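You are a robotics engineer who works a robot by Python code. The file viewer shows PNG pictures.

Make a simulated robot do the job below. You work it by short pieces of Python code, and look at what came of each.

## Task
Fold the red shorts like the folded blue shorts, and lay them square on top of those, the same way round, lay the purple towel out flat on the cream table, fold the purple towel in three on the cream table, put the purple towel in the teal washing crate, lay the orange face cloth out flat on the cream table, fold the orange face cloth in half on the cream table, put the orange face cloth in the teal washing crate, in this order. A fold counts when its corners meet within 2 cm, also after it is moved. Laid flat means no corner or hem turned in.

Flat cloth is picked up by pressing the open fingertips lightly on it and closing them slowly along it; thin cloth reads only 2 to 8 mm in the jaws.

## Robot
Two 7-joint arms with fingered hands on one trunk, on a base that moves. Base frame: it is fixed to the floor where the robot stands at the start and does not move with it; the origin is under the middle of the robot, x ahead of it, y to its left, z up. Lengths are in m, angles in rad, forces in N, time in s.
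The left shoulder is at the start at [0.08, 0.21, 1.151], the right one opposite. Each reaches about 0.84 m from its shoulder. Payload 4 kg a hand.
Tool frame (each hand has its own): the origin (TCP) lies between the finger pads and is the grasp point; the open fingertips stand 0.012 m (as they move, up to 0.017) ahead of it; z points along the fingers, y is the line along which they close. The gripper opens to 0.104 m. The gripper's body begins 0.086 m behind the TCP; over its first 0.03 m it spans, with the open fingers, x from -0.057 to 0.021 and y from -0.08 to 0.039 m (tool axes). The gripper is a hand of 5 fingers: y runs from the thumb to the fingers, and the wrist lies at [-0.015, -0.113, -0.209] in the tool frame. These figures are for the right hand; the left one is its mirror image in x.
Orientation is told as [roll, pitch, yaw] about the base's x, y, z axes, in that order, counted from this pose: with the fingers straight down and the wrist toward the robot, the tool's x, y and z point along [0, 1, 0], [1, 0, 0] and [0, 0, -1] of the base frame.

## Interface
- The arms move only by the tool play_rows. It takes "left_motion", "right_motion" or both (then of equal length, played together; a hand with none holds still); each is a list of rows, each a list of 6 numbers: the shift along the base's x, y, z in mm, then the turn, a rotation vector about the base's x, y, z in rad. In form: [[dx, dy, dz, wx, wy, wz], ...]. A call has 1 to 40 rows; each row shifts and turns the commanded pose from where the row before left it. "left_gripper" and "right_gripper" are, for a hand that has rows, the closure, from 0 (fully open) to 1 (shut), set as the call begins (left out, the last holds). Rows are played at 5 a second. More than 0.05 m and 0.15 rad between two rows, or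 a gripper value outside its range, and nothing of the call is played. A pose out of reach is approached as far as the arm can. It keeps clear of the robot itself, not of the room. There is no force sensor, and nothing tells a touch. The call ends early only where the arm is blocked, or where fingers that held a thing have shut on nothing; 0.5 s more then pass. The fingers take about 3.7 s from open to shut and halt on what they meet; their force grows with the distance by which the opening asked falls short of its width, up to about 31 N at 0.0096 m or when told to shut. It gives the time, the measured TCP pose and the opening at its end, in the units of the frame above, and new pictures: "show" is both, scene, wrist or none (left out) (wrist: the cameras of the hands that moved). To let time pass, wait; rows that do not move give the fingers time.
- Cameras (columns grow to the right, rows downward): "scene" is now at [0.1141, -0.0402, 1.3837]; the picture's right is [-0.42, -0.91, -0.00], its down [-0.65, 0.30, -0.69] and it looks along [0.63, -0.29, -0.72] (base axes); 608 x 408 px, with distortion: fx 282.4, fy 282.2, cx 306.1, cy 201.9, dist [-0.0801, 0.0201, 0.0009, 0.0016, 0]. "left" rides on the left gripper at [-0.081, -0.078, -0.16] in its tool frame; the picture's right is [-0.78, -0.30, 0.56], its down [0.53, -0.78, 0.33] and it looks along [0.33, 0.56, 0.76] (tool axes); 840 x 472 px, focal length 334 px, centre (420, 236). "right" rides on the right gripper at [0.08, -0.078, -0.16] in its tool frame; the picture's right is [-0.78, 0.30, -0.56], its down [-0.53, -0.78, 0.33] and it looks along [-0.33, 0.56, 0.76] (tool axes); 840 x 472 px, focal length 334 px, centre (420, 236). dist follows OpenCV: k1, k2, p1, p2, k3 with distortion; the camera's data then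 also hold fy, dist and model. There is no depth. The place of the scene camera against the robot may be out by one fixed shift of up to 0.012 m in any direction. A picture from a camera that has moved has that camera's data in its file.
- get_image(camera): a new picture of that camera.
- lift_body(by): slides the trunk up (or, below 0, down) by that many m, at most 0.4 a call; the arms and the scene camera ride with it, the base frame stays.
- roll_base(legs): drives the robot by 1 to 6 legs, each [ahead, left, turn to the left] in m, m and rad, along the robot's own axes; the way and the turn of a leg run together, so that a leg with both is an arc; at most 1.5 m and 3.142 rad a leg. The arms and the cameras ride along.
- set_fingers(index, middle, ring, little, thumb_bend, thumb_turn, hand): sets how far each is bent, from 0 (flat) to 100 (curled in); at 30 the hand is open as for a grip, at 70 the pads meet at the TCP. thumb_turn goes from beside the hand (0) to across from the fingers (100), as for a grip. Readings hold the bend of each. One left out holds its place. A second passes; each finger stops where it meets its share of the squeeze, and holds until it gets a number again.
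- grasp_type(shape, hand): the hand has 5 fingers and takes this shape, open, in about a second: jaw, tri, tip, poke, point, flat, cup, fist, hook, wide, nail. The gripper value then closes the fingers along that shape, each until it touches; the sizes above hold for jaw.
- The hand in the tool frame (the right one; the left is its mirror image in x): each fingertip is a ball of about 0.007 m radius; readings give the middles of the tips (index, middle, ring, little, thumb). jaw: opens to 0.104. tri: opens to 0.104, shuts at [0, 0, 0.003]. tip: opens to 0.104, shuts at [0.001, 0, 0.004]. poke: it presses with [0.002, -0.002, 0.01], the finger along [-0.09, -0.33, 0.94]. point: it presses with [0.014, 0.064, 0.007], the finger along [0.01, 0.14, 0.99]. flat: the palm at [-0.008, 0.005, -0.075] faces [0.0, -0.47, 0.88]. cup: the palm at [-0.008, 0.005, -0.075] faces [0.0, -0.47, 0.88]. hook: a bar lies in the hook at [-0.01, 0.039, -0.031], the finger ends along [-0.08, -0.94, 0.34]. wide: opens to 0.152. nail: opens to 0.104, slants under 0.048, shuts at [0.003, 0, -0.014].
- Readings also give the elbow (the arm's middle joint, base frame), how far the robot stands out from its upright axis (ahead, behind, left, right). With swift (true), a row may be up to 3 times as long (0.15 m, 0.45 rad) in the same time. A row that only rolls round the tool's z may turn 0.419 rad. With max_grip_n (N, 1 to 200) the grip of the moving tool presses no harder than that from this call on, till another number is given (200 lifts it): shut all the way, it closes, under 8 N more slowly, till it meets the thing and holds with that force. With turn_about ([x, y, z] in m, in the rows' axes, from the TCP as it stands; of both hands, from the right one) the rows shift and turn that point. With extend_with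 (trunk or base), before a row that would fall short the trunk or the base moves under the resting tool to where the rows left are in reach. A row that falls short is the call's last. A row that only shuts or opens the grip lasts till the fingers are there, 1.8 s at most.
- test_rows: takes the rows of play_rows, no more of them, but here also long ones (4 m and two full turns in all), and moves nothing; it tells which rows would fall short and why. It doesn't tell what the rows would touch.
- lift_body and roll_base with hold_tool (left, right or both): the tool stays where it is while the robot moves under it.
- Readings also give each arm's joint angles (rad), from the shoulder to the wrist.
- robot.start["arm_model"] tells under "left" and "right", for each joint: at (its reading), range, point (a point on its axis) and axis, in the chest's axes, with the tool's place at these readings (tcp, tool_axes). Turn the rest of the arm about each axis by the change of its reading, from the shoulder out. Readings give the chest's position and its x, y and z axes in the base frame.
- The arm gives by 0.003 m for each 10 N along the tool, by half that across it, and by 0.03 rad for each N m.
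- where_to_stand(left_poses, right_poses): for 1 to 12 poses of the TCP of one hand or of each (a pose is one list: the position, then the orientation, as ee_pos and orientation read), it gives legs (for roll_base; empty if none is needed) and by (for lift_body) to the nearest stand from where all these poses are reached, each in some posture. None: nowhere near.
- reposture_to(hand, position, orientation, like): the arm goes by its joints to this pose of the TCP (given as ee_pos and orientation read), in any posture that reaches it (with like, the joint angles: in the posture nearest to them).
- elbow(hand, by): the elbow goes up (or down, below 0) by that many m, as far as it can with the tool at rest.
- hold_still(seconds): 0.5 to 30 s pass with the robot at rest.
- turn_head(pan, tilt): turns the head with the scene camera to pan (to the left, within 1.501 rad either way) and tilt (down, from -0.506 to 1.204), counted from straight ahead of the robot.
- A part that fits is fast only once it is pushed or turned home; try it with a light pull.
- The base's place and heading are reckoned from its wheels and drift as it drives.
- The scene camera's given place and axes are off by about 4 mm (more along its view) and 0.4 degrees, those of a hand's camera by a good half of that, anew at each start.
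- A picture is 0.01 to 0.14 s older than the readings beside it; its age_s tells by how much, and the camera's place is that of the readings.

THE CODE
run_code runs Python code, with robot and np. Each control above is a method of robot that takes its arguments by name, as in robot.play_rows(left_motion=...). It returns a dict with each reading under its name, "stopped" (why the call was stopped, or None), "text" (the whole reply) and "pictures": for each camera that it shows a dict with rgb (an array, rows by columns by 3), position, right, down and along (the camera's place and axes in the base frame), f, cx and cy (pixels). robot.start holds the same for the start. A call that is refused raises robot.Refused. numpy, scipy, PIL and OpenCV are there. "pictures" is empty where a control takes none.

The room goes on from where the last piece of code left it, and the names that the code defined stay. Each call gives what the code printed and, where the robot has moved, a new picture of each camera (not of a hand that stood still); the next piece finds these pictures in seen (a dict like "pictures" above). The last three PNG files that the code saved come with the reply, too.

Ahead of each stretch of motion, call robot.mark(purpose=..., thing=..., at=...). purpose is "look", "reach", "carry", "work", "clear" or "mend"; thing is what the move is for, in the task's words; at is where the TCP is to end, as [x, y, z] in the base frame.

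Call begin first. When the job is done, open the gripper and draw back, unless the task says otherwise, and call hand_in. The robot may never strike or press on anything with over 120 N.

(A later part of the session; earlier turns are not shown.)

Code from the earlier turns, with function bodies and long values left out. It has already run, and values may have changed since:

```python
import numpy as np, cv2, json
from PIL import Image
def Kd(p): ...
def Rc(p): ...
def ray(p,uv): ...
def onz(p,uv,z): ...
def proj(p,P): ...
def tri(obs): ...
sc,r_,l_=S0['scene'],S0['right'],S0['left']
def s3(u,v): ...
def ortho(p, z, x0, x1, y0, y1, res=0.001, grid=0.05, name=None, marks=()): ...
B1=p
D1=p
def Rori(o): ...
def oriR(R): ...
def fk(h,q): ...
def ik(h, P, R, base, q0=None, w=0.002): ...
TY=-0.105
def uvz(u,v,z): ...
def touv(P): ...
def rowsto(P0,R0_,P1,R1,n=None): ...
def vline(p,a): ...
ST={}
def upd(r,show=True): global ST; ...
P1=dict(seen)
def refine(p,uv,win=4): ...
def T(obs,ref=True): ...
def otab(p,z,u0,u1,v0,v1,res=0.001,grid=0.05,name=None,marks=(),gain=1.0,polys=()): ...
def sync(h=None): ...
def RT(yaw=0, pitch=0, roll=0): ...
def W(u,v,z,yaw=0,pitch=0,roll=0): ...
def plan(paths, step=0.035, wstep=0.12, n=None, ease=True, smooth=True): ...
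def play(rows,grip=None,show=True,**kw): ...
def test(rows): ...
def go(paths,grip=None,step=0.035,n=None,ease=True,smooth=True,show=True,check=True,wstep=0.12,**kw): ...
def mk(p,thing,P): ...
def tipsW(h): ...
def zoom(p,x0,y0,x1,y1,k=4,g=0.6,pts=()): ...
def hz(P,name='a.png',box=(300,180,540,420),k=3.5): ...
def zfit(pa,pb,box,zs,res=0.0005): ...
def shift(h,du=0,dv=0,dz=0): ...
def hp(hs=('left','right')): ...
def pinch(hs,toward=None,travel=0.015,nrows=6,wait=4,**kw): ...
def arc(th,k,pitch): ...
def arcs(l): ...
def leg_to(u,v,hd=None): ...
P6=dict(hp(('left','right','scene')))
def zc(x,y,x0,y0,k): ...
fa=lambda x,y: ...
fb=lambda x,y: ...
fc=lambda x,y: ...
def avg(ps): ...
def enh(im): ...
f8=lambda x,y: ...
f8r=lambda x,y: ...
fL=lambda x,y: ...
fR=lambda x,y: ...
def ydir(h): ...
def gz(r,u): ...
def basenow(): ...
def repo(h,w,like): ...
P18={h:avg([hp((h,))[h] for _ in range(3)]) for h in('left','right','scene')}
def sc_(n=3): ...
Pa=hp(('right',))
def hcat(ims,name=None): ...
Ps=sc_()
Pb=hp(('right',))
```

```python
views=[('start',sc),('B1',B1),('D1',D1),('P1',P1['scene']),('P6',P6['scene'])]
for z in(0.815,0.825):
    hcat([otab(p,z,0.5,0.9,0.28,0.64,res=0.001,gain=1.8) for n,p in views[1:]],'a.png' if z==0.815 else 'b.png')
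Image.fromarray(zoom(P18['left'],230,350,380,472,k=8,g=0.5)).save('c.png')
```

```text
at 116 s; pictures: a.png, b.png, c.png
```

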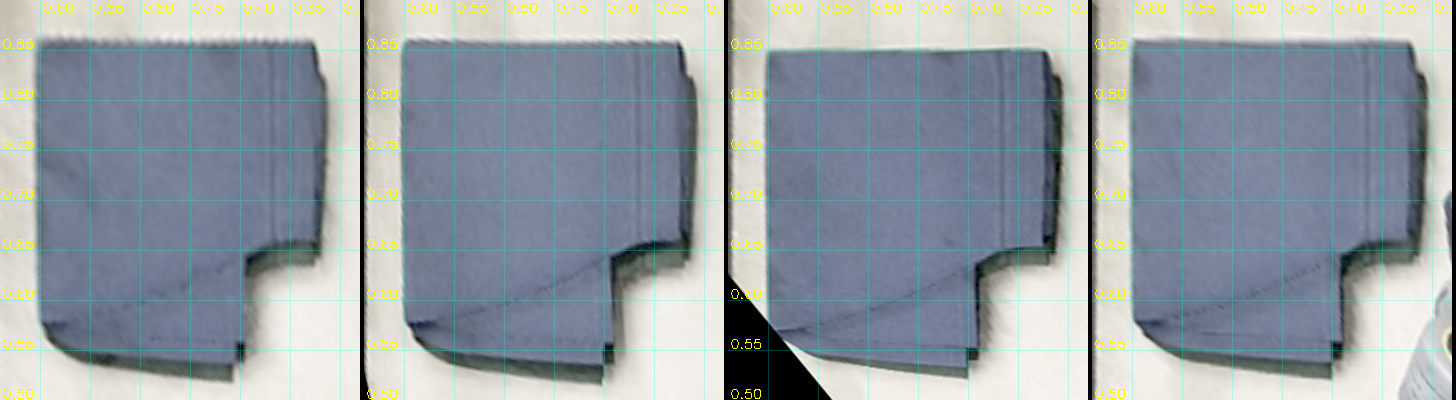

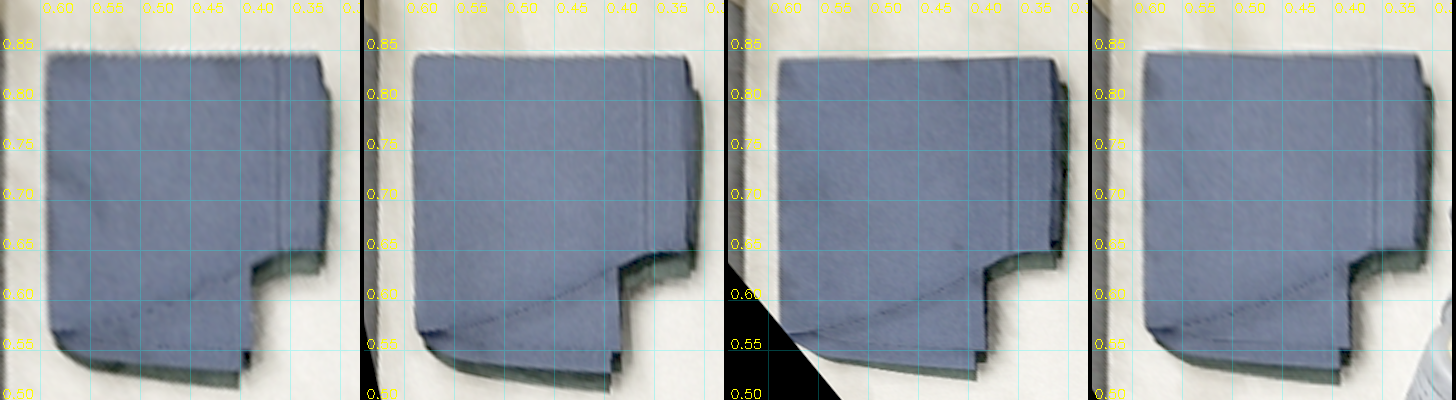

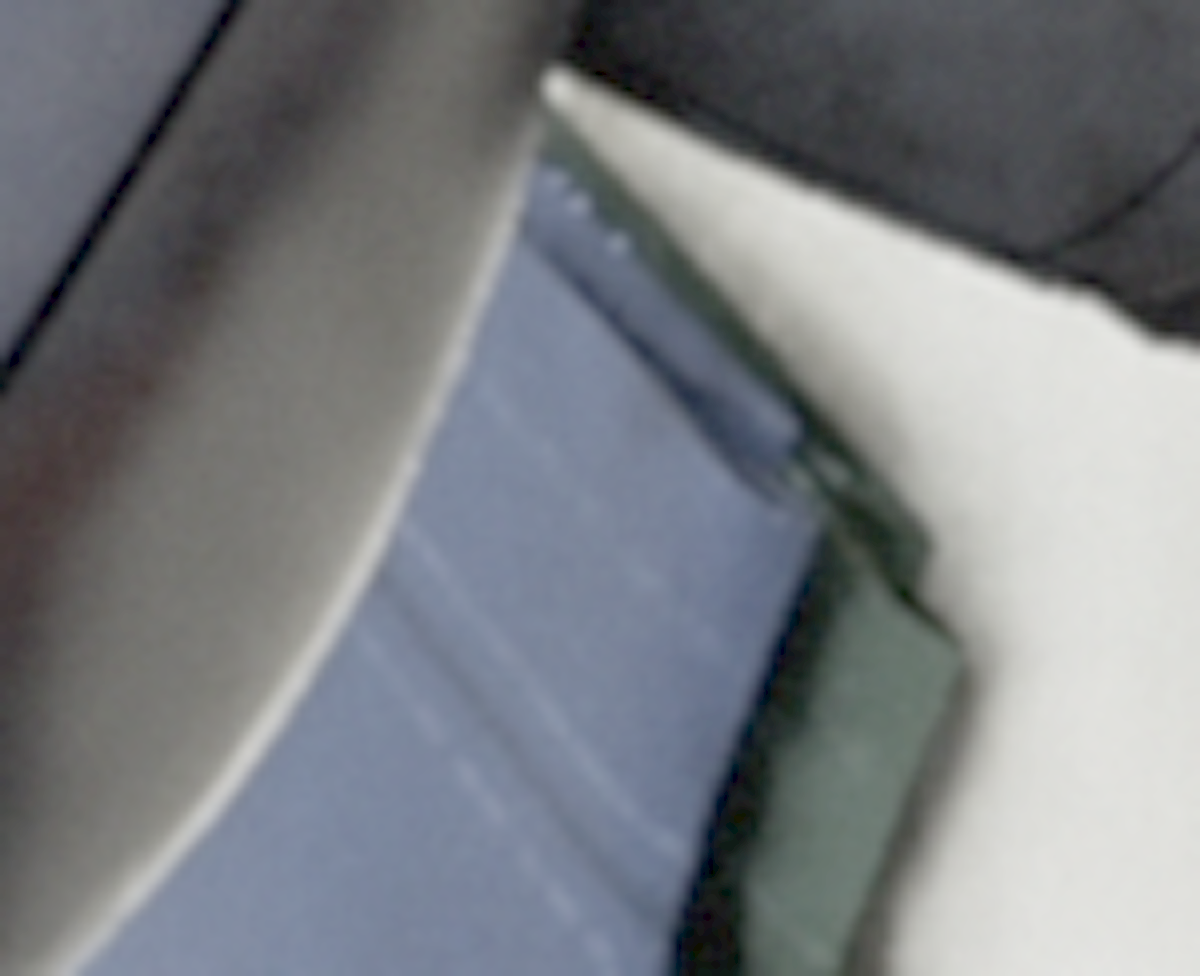

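```python
def chk(h,ws,base,q0):
    q=q0
    for w in ws:
        q,e,el=ik(h,w[0],w[1],base,q);print(h,touv(w[0]),round(w[0][2],3),q,e,'elbow',touv(el),el[2])
H=np.pi/2
def B_(u,v,hd,z): b=uvz(u,v,0);return (b[0],b[1],TY+hd,z)
for base in [B_(0.22,-0.06,0,1.2),B_(0.25,-0.06,0,1.2)]:
    chk('left',[W(0.592,0.148,0.815,-H),W(0.592,-0.105,1.05,-H,0.2),W(0.592,-0.345,0.825,-H,0.2)],base,ST['left_joint angles'])
    chk('right',[W(0.735,0.133,0.815,H),W(0.735,-0.105,1.04,H,0.2),W(0.735,-0.33,0.825,H,0.2)],base,ST['right_joint angles'])
    print()
```

```text
left [0.592 0.148] 0.815 [ 1.34  0.81 -1.59  1.68  1.43 -1.43 -1.28] 0.0 elbow [0.3282 0.3684] 0.993
left [ 0.592 -0.105] 1.05 [ 0.38  1.34 -1.16  1.93  1.38 -1.37 -0.17] 0.0001 elbow [0.56   0.2772] 1.123
left [ 0.592 -0.345] 0.825 [-0.4   1.07 -1.4   1.07  0.94 -0.81 -0.13] 0.0 elbow [0.5469 0.0677] 1.053
right [0.735 0.133] 0.815 [-0.28  1.14 -1.24  0.58  1.59 -0.95 -0.95] 0.0002 elbow [ 0.5632 -0.2111] 1.07
right [ 0.735 -0.105] 1.04 [ 0.54  1.35 -1.14  1.48  1.59 -1.37 -0.78] 0.0 elbow [ 0.5375 -0.4341] 1.126
right [ 0.735 -0.33 ] 0.825 [ 1.01  0.96 -1.3   1.18  1.56 -1.35 -1.63] 0.0 elbow [ 0.41   -0.4837] 1.025

left [0.592 0.148] 0.815 [ 1.47  0.83 -1.71  1.78  1.43 -1.4  -1.27] 0.0 elbow [0.3303 0.3767] 0.999
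left [ 0.592 -0.105] 1.05 [ 0.39  1.37 -1.19  2.03  1.38 -1.35 -0.06] 0.0001 elbow [0.5917 0.2816] 1.134
left [ 0.592 -0.345] 0.825 [-0.4   1.07 -1.46  1.15  0.87 -0.82  0.  ] 0.0 elbow [0.5771 0.0679] 1.054
right [0.735 0.133] 0.815 [-0.2   1.12 -1.34  0.78  1.55 -0.9  -0.8 ] 0.0002 elbow [ 0.5939 -0.235 ] 1.065
right [ 0.735 -0.105] 1.04 [ 0.61  1.36 -1.19  1.61  1.61 -1.33 -0.7 ] 0.0 elbow [ 0.5562 -0.4502] 1.132
right [ 0.735 -0.33 ] 0.825 [ 1.14  0.96 -1.41  1.31  1.58 -1.32 -1.6 ] 0.0 elbow [ 0.4124 -0.4975] 1.027
at 116 s; pictures: none, as the robot has not moved
```

```python
mk('reach','red shorts',uvz(0.735,0.133,0.815))
r=upd(robot.roll_base(legs=[leg_to(0.24,-0.04,0)],hold_tool='left'));sync()
r=go({'left':[W(0.58,0.17,0.88,-1.2,0.02),W(0.592,0.15,0.86,-H,0,-0.03)],'right':[W(0.73,-0.05,0.90,0.8,0.02),W(0.733,0.133,0.86,H,0,0.03)]},grip={'left':0.73,'right':0.73},step=0.04)
P19=hp(('left','right','scene'))
hcat([otab(P19['left'],0.806,0.5,0.8,0.02,0.25,res=0.0004,gain=1.5),otab(P19['right'],0.806,0.5,0.8,0.02,0.25,res=0.0004,gain=1.5)],'a.png');
```

```text
t 120.2 stopped None base [0.238, -0.0629, -0.109] chest z 1.1509
  left uv [0.568  0.1889] z 0.8848 ori [0.026, -0.021, -0.859] gap 0.0336 elbow [0.282, 0.337, 0.936] q [1.862, 0.773, -1.576, 2.32, 1.187, -1.457, -0.419]
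  right uv [ 0.7092 -0.2192] z 0.8836 ori [-0.004, -0.03, -0.005] gap 0.0112 elbow [0.411, -0.56, 1.149] q [1.0, 1.548, -1.819, 2.063, 0.787, -1.045, 1.216]
t 124.1 stopped None base [0.2379, -0.0629, -0.109] chest z 1.151
  left uv [0.5917 0.1491] z 0.8602 ori [0.002, -0.03, -1.677] gap 0.0273 elbow [0.396, 0.362, 0.962] q [1.354, 0.899, -1.443, 1.934, 1.555, -1.562, -1.038]
  right uv [0.7337 0.1329] z 0.8607 ori [0.005, -0.028, 1.468] gap 0.0283 elbow [0.587, -0.321, 1.09] q [-0.047, 1.368, -1.543, 1.007, 1.784, -0.918, -0.667]
  err left [-0.4 -0.8  0.2] [-0.    -0.002 -0.001] bend [59.0, 59.0, 59.0, 59.0, 59.0, 100.0] tips [[-0.0063, 0.0214, 0.0037], [0.0112, 0.0201, 0.004], [0.0275, 0.0222, 0.0006], [0.042, 0.0246, -0.0124], [-0.0002, -0.0221, 0.0031]]
  err right [ 0.7 -0.1  0.7] [-0.001  0.005  0.002] bend [59.0, 59.0, 59.0, 59.0, 58.0, 100.0] tips [[0.0055, 0.0214, 0.0041], [-0.0112, 0.0211, 0.004], [-0.0281, 0.0219, 0.0001], [-0.0438, 0.0228, -0.0122], [0.0001, -0.0219, 0.0037]]
at 124 s; pictures: scene, right, left, a.png
```

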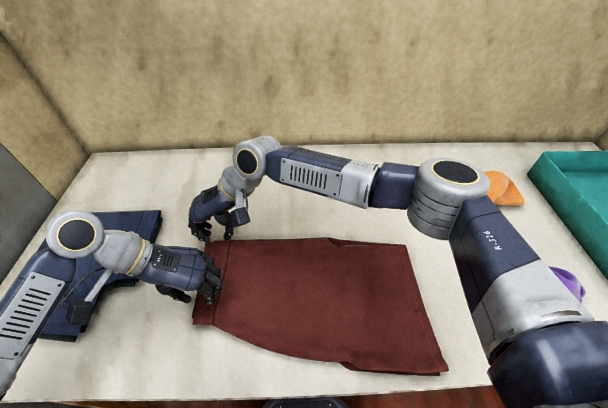

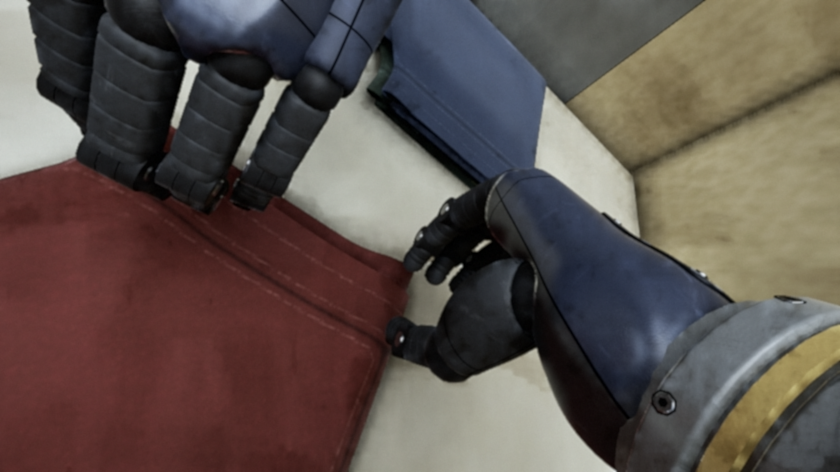

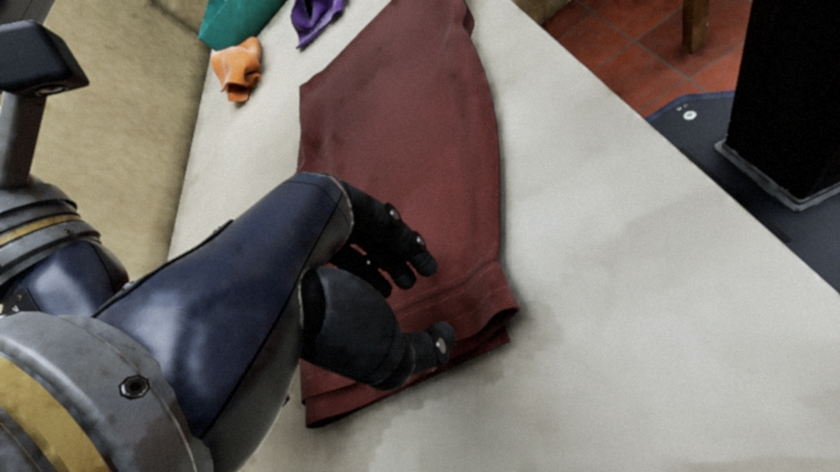

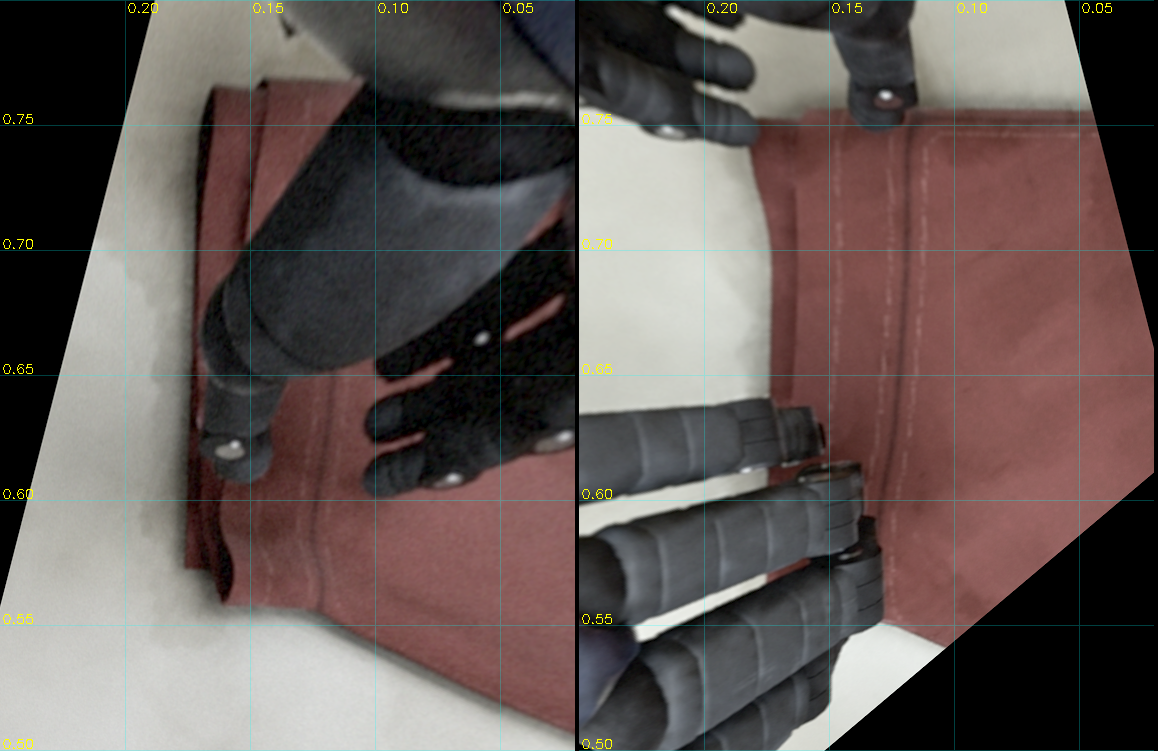

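```python
def tippose(h,i,P,R): return (np.array(P)-R@np.array(ST[h+'_fingertips'][i]),R)
Rt=RT(-H,0.22,0.08)
w0=tippose('left',0,uvz(0.5625,0.137,0.832),Rt);w1=tippose('left',0,uvz(0.5625,0.137,0.8098),Rt)
w2=tippose('left',0,uvz(0.5655,0.152,0.8098),Rt)
print([(touv(w1[0]+Rt@np.array(t)),(w1[0]+Rt@np.array(t))[2].round(4)) for t in ST['left_fingertips']])
r=go({'left':[w0,w1]},step=0.012)
Pa=hp(('left',))
r=go({'left':[w2]},n=4,show=False)
r=go({'left':[shift('left',dz=0.015),W(0.592,0.15,0.845,-H,0,-0.03)]},step=0.015)
P20=hp(('left','right','scene'))
hcat([zoom(Pa['left'],380,220,560,400,k=4),otab(P20['left'],0.804,0.5,0.8,0.02,0.25,res=0.0004,gain=1.5)],'a.png')
otab(P20['scene'],0.806,0.40,0.80,-0.38,0.22,res=0.0005,gain=1.5,name='b.png');
```

```text
[(array([0.5625, 0.137 ]), np.float64(0.8098)), (array([0.5796, 0.138 ]), np.float64(0.8134)), (array([0.5948, 0.1354]), np.float64(0.8201)), (array([0.6061, 0.1317]), np.float64(0.8357)), (array([0.5683, 0.1802]), np.float64(0.8152))]
t 126.0 stopped None base [0.238, -0.0629, -0.109] chest z 1.1506
  left uv [0.5683 0.157 ] z 0.8177 ori [0.218, 0.075, -1.679] gap 0.0283 elbow [0.318, 0.352, 0.944] q [1.689, 0.799, -1.759, 2.129, 1.26, -1.415, -1.213]
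  right uv [0.7332 0.1331] z 0.8605 ori [0.005, -0.026, 1.468] gap 0.0283 elbow [0.587, -0.32, 1.09] q [-0.049, 1.367, -1.543, 1.007, 1.784, -0.92, -0.667]
  err left [ 0.3 -0.9  1.2] [-0.005  0.003 -0.003] bend [59.0, 59.0, 59.0, 59.0, 59.0, 100.0] tips [[-0.0063, 0.0214, 0.0037], [0.0112, 0.0201, 0.004], [0.0275, 0.0222, 0.0006], [0.042, 0.0246, -0.0124], [-0.0002, -0.0221, 0.0031]]
t 128.9 stopped None base [0.238, -0.0628, -0.109] chest z 1.1506
  left uv [0.5924 0.1487] z 0.8457 ori [0.002, -0.031, -1.677] gap 0.0269 elbow [0.391, 0.359, 0.957] q [1.37, 0.876, -1.484, 1.915, 1.531, -1.541, -1.073]
  right uv [0.7334 0.1332] z 0.8606 ori [0.005, -0.026, 1.468] gap 0.0283 elbow [0.587, -0.3211, 1.09] q [-0.047, 1.368, -1.545, 1.009, 1.784, -0.92, -0.665]
  err left [ 0.2 -1.3  0.7] [-0.001 -0.002 -0.001] bend [59.0, 59.0, 59.0, 59.0, 59.0, 100.0] tips [[-0.0063, 0.0214, 0.0037], [0.0109, 0.0214, 0.0042], [0.0275, 0.0222, 0.0006], [0.042, 0.0246, -0.0124], [-0.0002, -0.0221, 0.0031]]
at 129 s; pictures: scene, left, a.png, b.png
```

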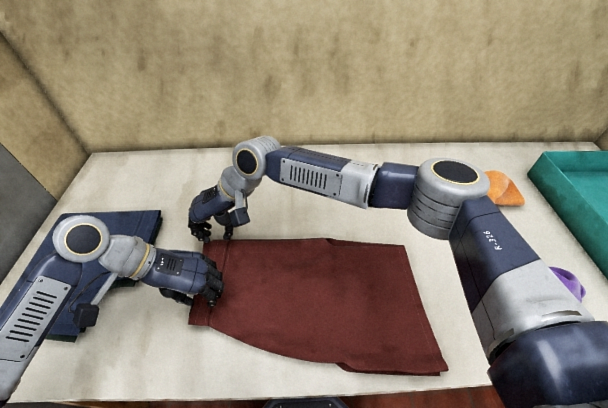

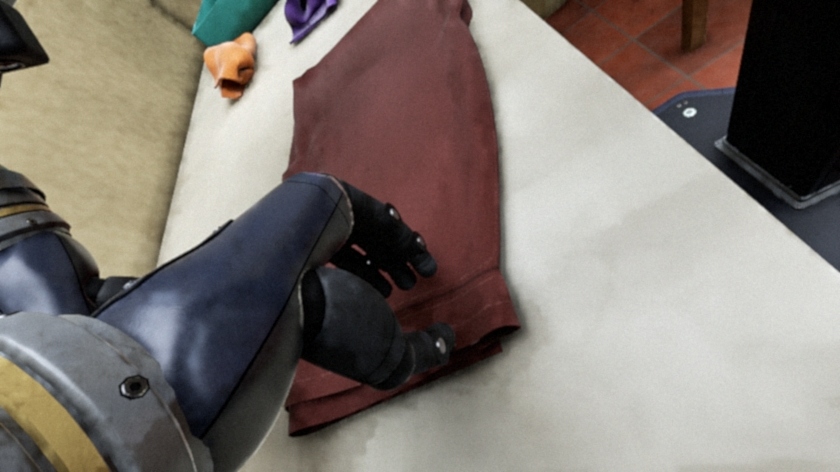

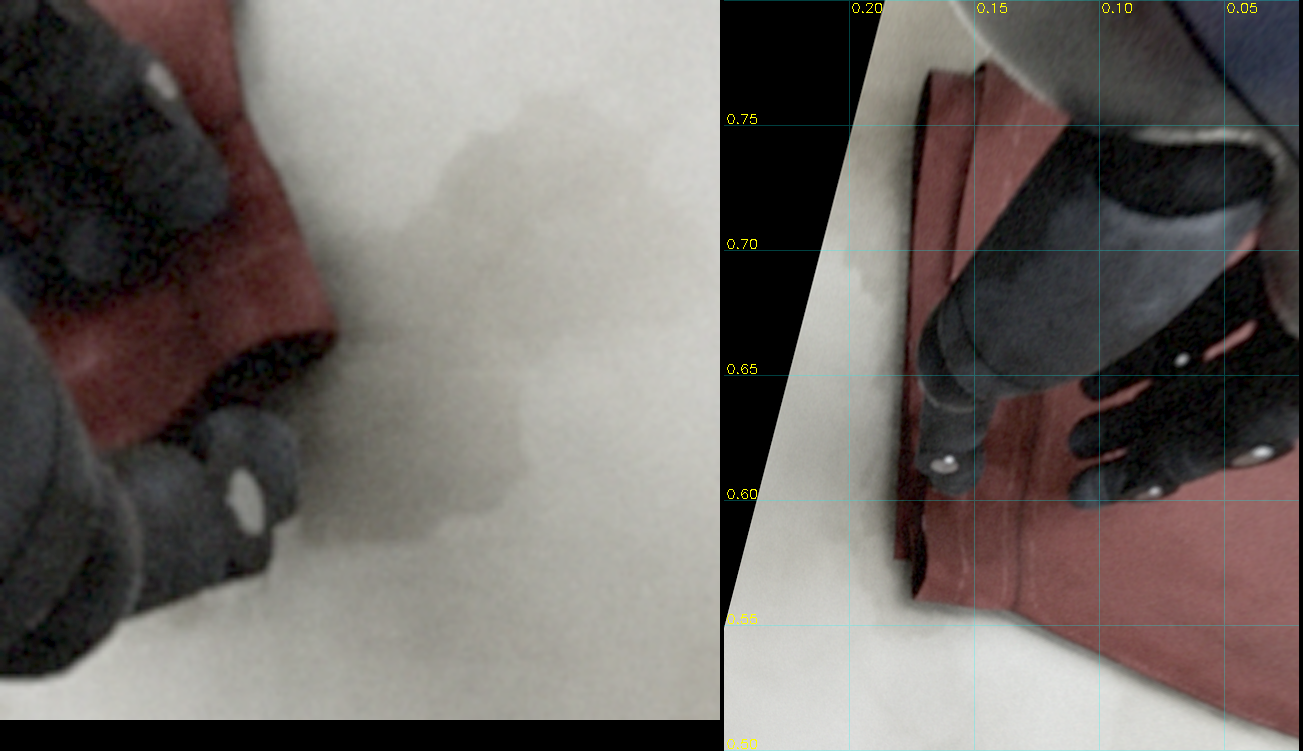

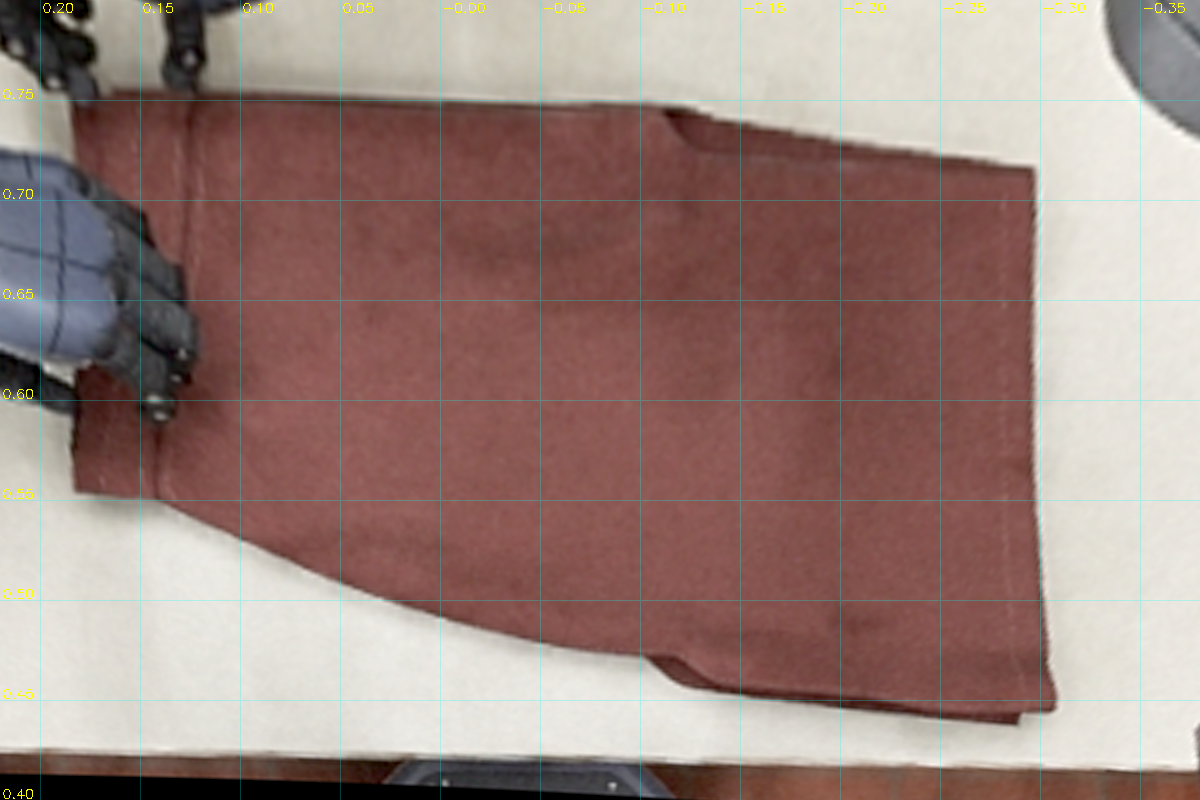

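```python
Rt=RT(-H,0.45,0.08)
ws=[tippose('left',0,uvz(0.55,0.158,0.84),Rt),tippose('left',0,uvz(0.543,0.16,0.825),Rt),tippose('left',0,uvz(0.545,0.16,0.8112),Rt)]
r=go({'left':ws},step=0.018,wstep=0.13)
if r:
    Pa=hp(('left',))
    r=go({'left':[tippose('left',0,uvz(0.569,0.161,0.8112),Rt)]},n=5,show=False)
    Pb=hp(('left',))
    r=go({'left':[shift('left',du=-0.003,dz=0.02),W(0.595,0.152,0.845,-H,0,-0.03)]},step=0.02)
    P20=hp(('left','right','scene'))
    hcat([zoom(Pa['left'],380,220,560,400,k=3),zoom(Pb['left'],380,220,560,400,k=3),otab(P20['left'],0.804,0.5,0.8,0.02,0.25,res=0.0004,gain=1.5)],'a.png')
    otab(P20['scene'],0.806,0.40,0.80,-0.38,0.22,res=0.0005,gain=1.5,name='b.png');
```

```text
t 130.8 stopped None base [0.238, -0.0629, -0.109] chest z 1.151
  left uv [0.5485 0.1802] z 0.8201 ori [0.447, 0.078, -1.672] gap 0.0269 elbow [0.287, 0.427, 1.104] q [1.803, 1.377, -2.159, 2.258, 1.45, -0.651, -1.389]
  right uv [0.7331 0.1332] z 0.8607 ori [0.005, -0.026, 1.468] gap 0.0283 elbow [0.587, -0.3211, 1.09] q [-0.047, 1.367, -1.543, 1.007, 1.784, -0.92, -0.667]
  err left [-0.6 -0.6  1.1] [-0.002  0.003  0.004] bend [59.0, 59.0, 59.0, 59.0, 59.0, 100.0] tips [[-0.0063, 0.0214, 0.0037], [0.0109, 0.0214, 0.0042], [0.0275, 0.0222, 0.0006], [0.042, 0.0246, -0.0124], [-0.0002, -0.0221, 0.0031]]
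t 133.9 stopped None base [0.238, -0.0629, -0.109] chest z 1.1503
  left uv [0.595  0.1507] z 0.846 ori [-0.003, -0.033, -1.677] gap 0.0269 elbow [0.434, 0.419, 1.123] q [1.295, 1.459, -1.876, 1.899, 2.007, -0.977, -1.197]
  right uv [0.7334 0.1332] z 0.8605 ori [0.005, -0.026, 1.468] gap 0.0283 elbow [0.587, -0.3211, 1.09] q [-0.047, 1.368, -1.545, 1.011, 1.784, -0.92, -0.663]
  err left [-0.2 -1.3  1. ] [-0.003  0.003 -0.001] bend [59.0, 59.0, 59.0, 59.0, 59.0, 100.0] tips [[-0.0063, 0.0214, 0.0037], [0.0109, 0.0214, 0.0042], [0.0275, 0.0222, 0.0006], [0.042, 0.0246, -0.0124], [-0.0002, -0.0221, 0.0031]]
at 134 s; pictures: scene, a.png, b.png
```

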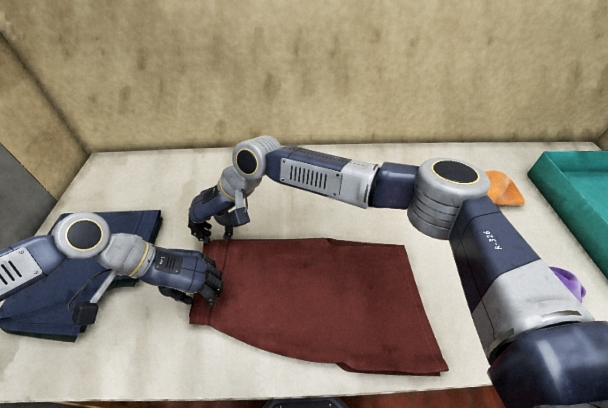

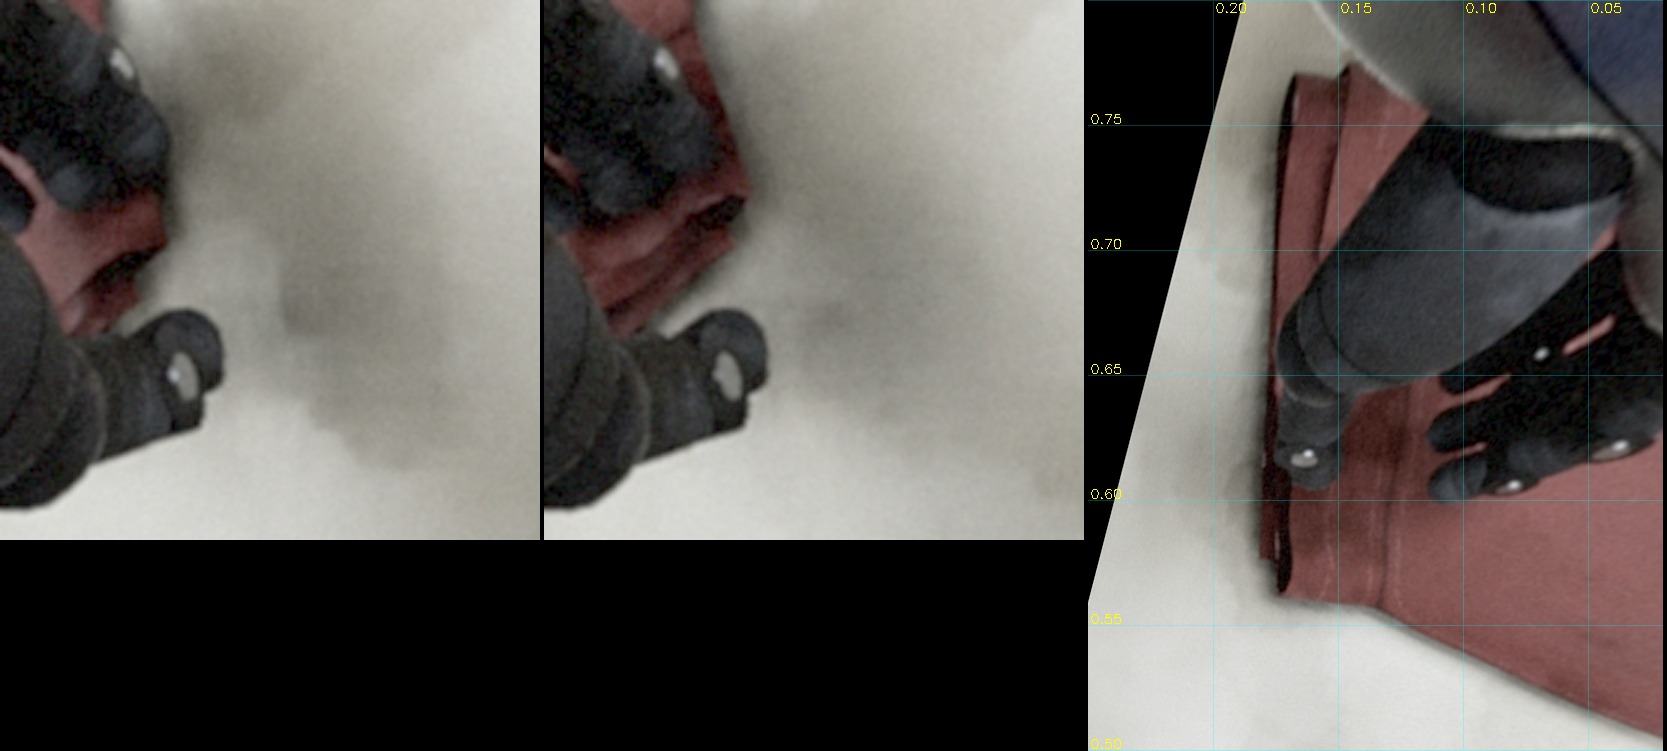

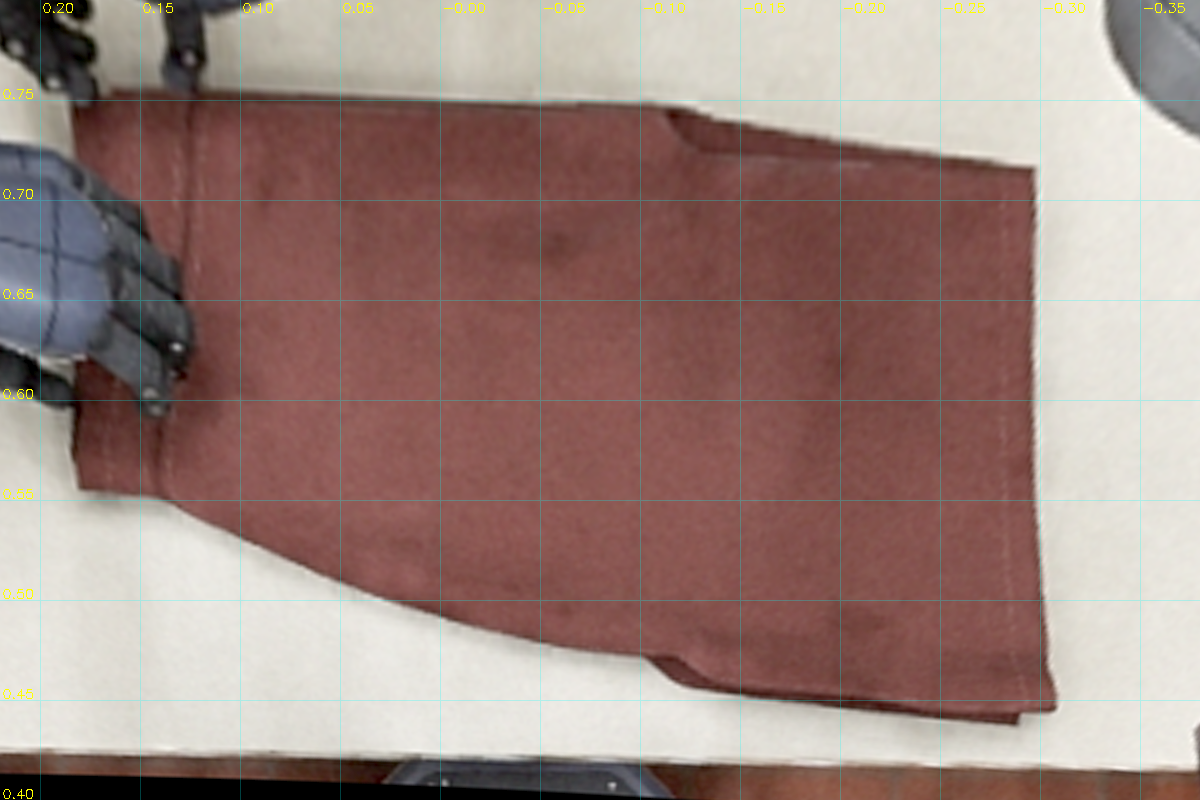

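```python
mk('reach','red shorts',uvz(0.728,0.132,0.813))
r=go({'left':[W(0.596,0.1505,0.828,-H,0,-0.03),W(0.596,0.1505,0.8125,-H,0,-0.03)],'right':[W(0.727,0.132,0.83,H,0,0.03),W(0.727,0.132,0.8125,H,0,0.03)]},step=0.013)
Pa=hp()
r=pinch(('left','right'),{'left':'fingers','right':'thumb'},travel=0.013,nrows=5,wait=4)
Pb=hp()
hcat([zoom(Pa['left'],360,220,540,400,k=4),zoom(Pb['left'],360,220,540,400,k=4)],'a.png');hcat([zoom(Pa['right'],300,200,480,380,k=4),zoom(Pb['right'],300,200,480,380,k=4)],'b.png');
```

```text
t 135.6 stopped None base [0.238, -0.0628, -0.109] chest z 1.151
  left uv [0.596  0.1493] z 0.8162 ori [0.002, -0.031, -1.677] gap 0.0276 elbow [0.437, 0.415, 1.103] q [1.283, 1.388, -1.937, 1.854, 1.944, -0.942, -1.23]
  right uv [0.7275 0.1325] z 0.8164 ori [0.002, -0.033, 1.466] gap 0.0287 elbow [0.581, -0.319, 1.067] q [-0.052, 1.285, -1.58, 0.984, 1.765, -0.843, -0.714]
  err left [-0.1 -1.2  3.7] [-0.001 -0.002 -0.001] bend [59.0, 60.0, 59.0, 59.0, 59.0, 100.0] tips [[-0.0063, 0.0214, 0.0037], [0.0109, 0.02, 0.0042], [0.0275, 0.0222, 0.0006], [0.042, 0.0246, -0.0124], [-0.0002, -0.0221, 0.0031]]
  err right [0.6 0.4 3.9] [0.003 0.002 0.   ] bend [60.0, 60.0, 60.0, 59.0, 58.0, 100.0] tips [[0.0055, 0.0214, 0.0041], [-0.0112, 0.0211, 0.004], [-0.0282, 0.0214, -0.0001], [-0.0438, 0.0228, -0.0122], [0.0001, -0.0219, 0.0037]]
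t 137.9 stopped None base [0.2379, -0.0629, -0.109] chest z 1.1518
  left uv [0.5963 0.1351] z 0.8164 ori [0.004, -0.033, -1.676] gap 0.0 elbow [0.447, 0.412, 1.106] q [1.248, 1.391, -1.95, 1.869, 1.929, -0.901, -1.185]
  right uv [0.7269 0.1196] z 0.8165 ori [0.004, -0.031, 1.468] gap 0.0 elbow [0.579, -0.33, 1.066] q [-0.012, 1.279, -1.581, 1.019, 1.758, -0.85, -0.717]
  err left [ 0.1 -2.4  3.9] [-0.003 -0.004 -0.   ] bend [71.0, 72.0, 72.0, 72.0, 65.0, 100.0] tips [[-0.0062, -0.0001, 0.0029], [0.0109, -0.0003, 0.0018], [0.027, -0.0013, 0.0007], [0.0426, 0.0009, -0.0119], [0.0015, -0.0133, 0.002]]
  err right [-0.1  0.7  4. ] [0.001 0.004 0.002] bend [69.0, 71.0, 72.0, 71.0, 70.0, 100.0] tips [[0.006, 0.0092, 0.0039], [-0.0139, 0.0046, 0.0035], [-0.0279, 0.0004, -0.0003], [-0.0422, 0.0031, -0.0118], [-0.0011, -0.0022, 0.0021]]
at 138 s; pictures: scene, right, left, a.png, b.png
```

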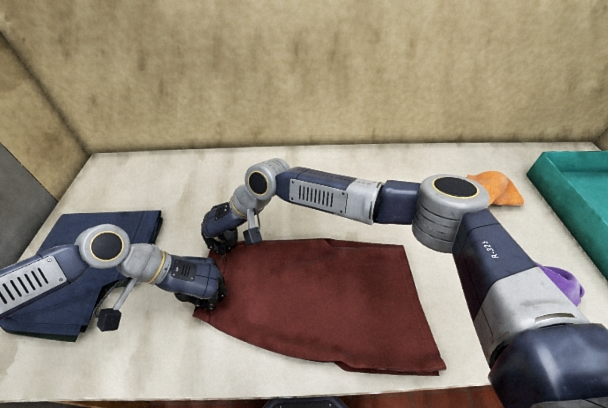

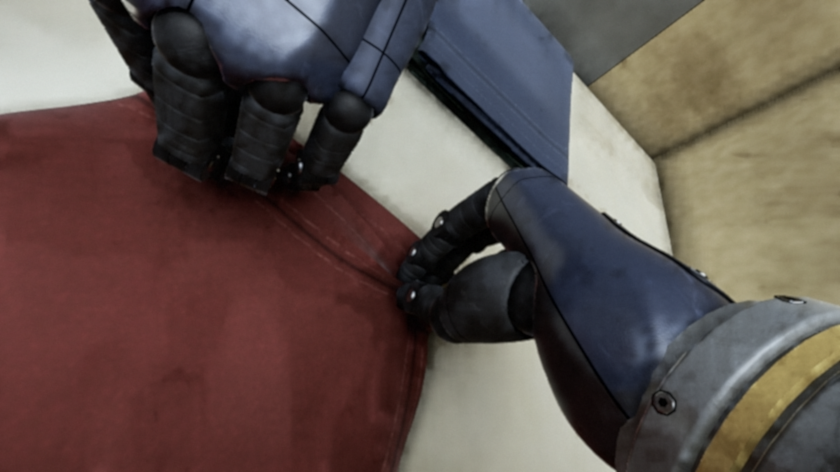

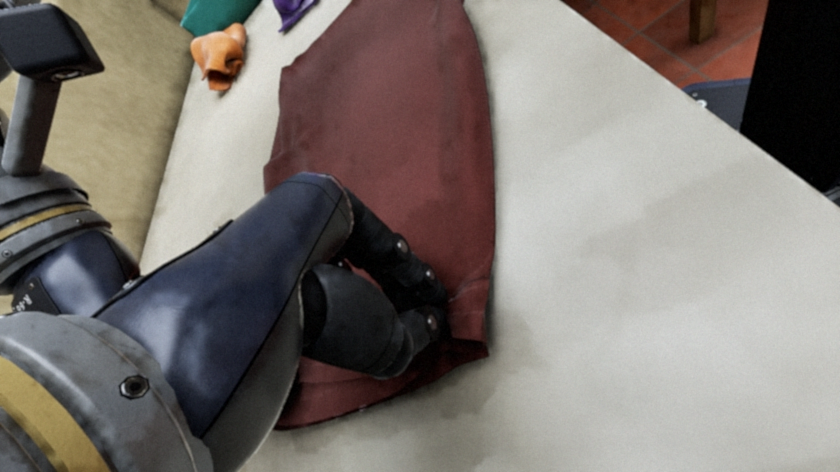

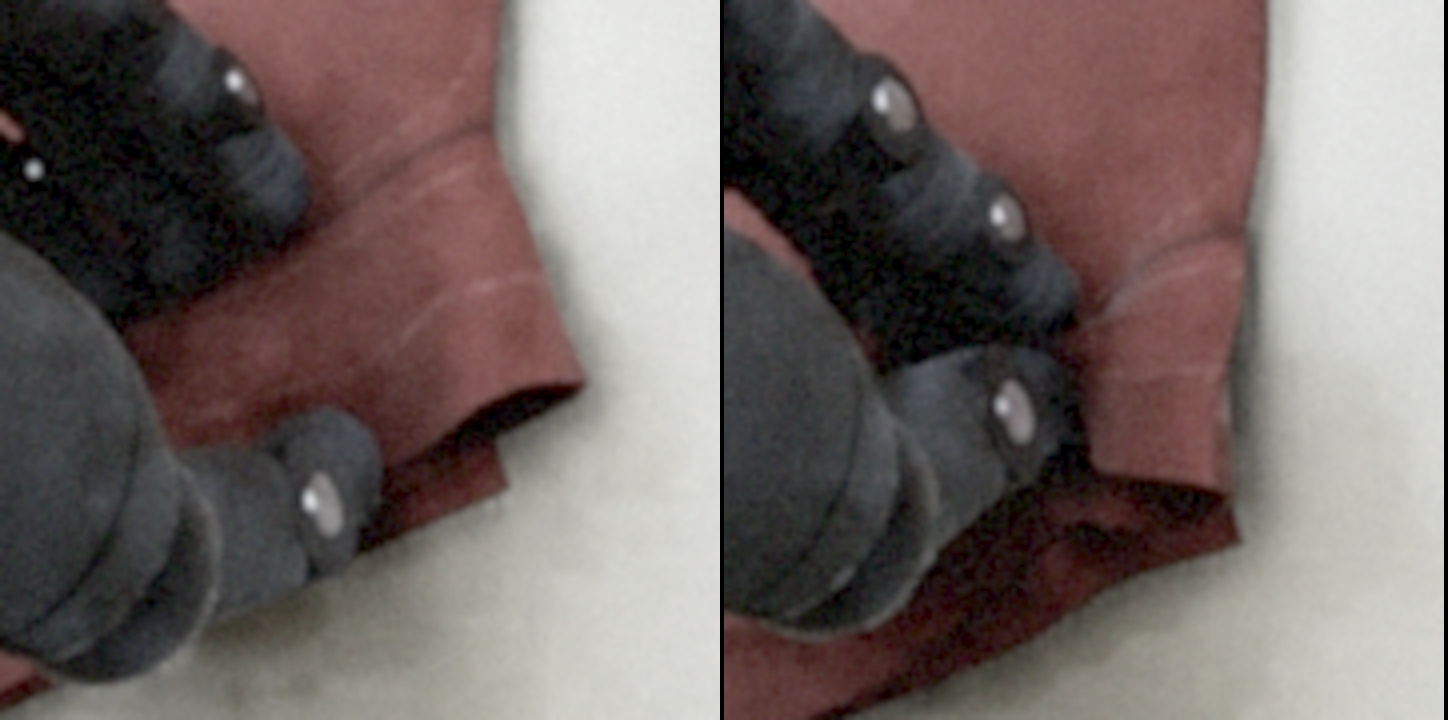

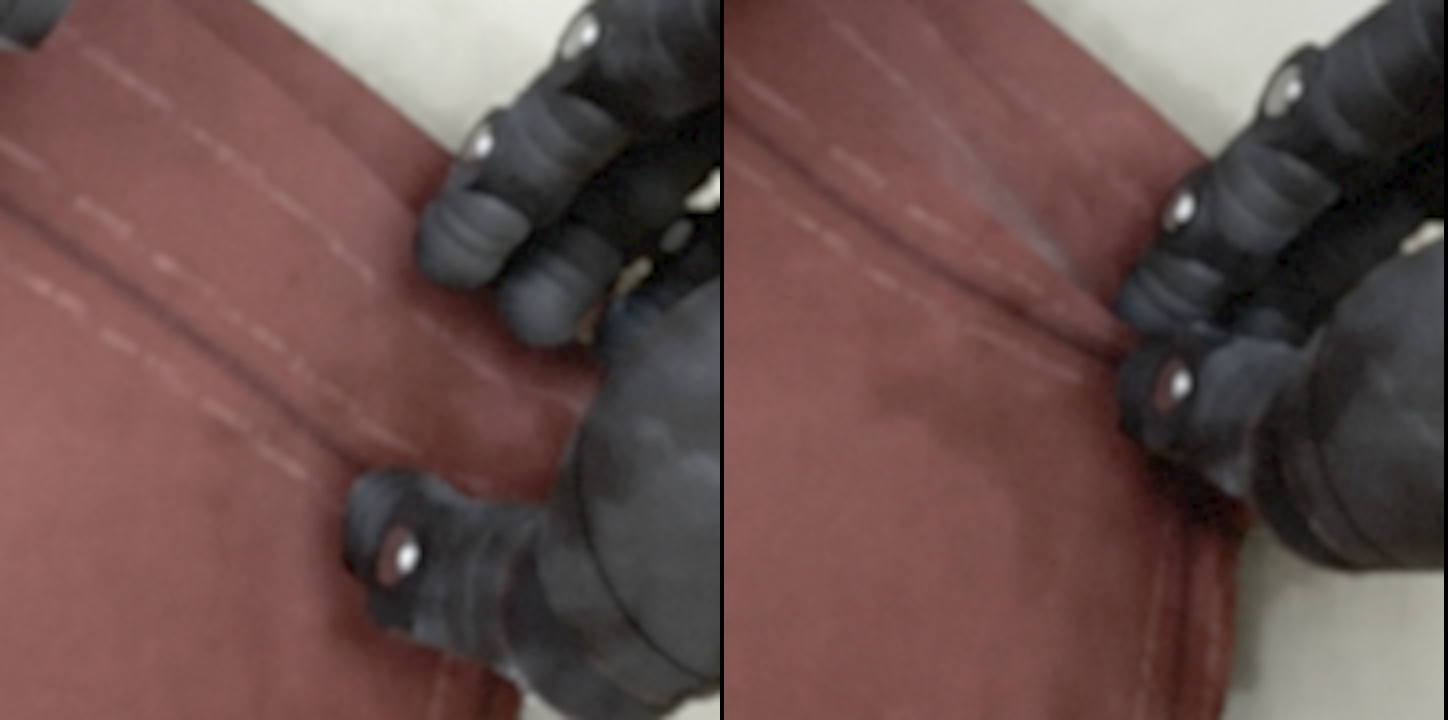

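```python
r=go({h:[shift(h,dv=-0.002,dz=0.012),shift(h,dv=-0.008,dz=0.035)] for h in('left','right')},n=4)
Pb=hp(('left','right','scene'))
hcat([zoom(Pb['left'],260,200,560,460,k=3),zoom(Pb['right'],260,160,520,420,k=3)],'a.png');
Image.fromarray(zoom(Pb['scene'],150,200,330,370,k=7)).save('b.png')
```

```text
t 139.4 stopped None base [0.2379, -0.0628, -0.109] chest z 1.1507
  left uv [0.596  0.1292] z 0.8483 ori [0.0, -0.031, -1.677] gap 0.0 elbow [0.449, 0.413, 1.121] q [1.243, 1.45, -1.869, 1.927, 1.962, -0.941, -1.11]
  right uv [0.7274 0.1111] z 0.8485 ori [0.003, -0.03, 1.464] gap 0.0 elbow [0.582, -0.344, 1.085] q [0.035, 1.351, -1.585, 1.098, 1.778, -0.885, -0.661]
  err left [ 0.  -0.3  0.8] [-0.001  0.    -0.001] bend [71.0, 72.0, 72.0, 72.0, 66.0, 100.0] tips [[-0.0066, 0.0011, 0.0042], [0.0095, 0.0006, 0.0035], [0.027, -0.0013, 0.0007], [0.0426, 0.0009, -0.0119], [0.0011, -0.0119, 0.0019]]
  err right [0.4 0.1 1. ] [ 0.     0.003 -0.002] bend [69.0, 70.0, 72.0, 71.0, 70.0, 100.0] tips [[0.0069, 0.0087, 0.0043], [-0.007, 0.0059, 0.005], [-0.0279, 0.0004, -0.0003], [-0.0422, 0.0031, -0.0118], [0.0018, -0.0018, 0.0023]]
at 139 s; pictures: scene, right, left, a.png, b.png
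```

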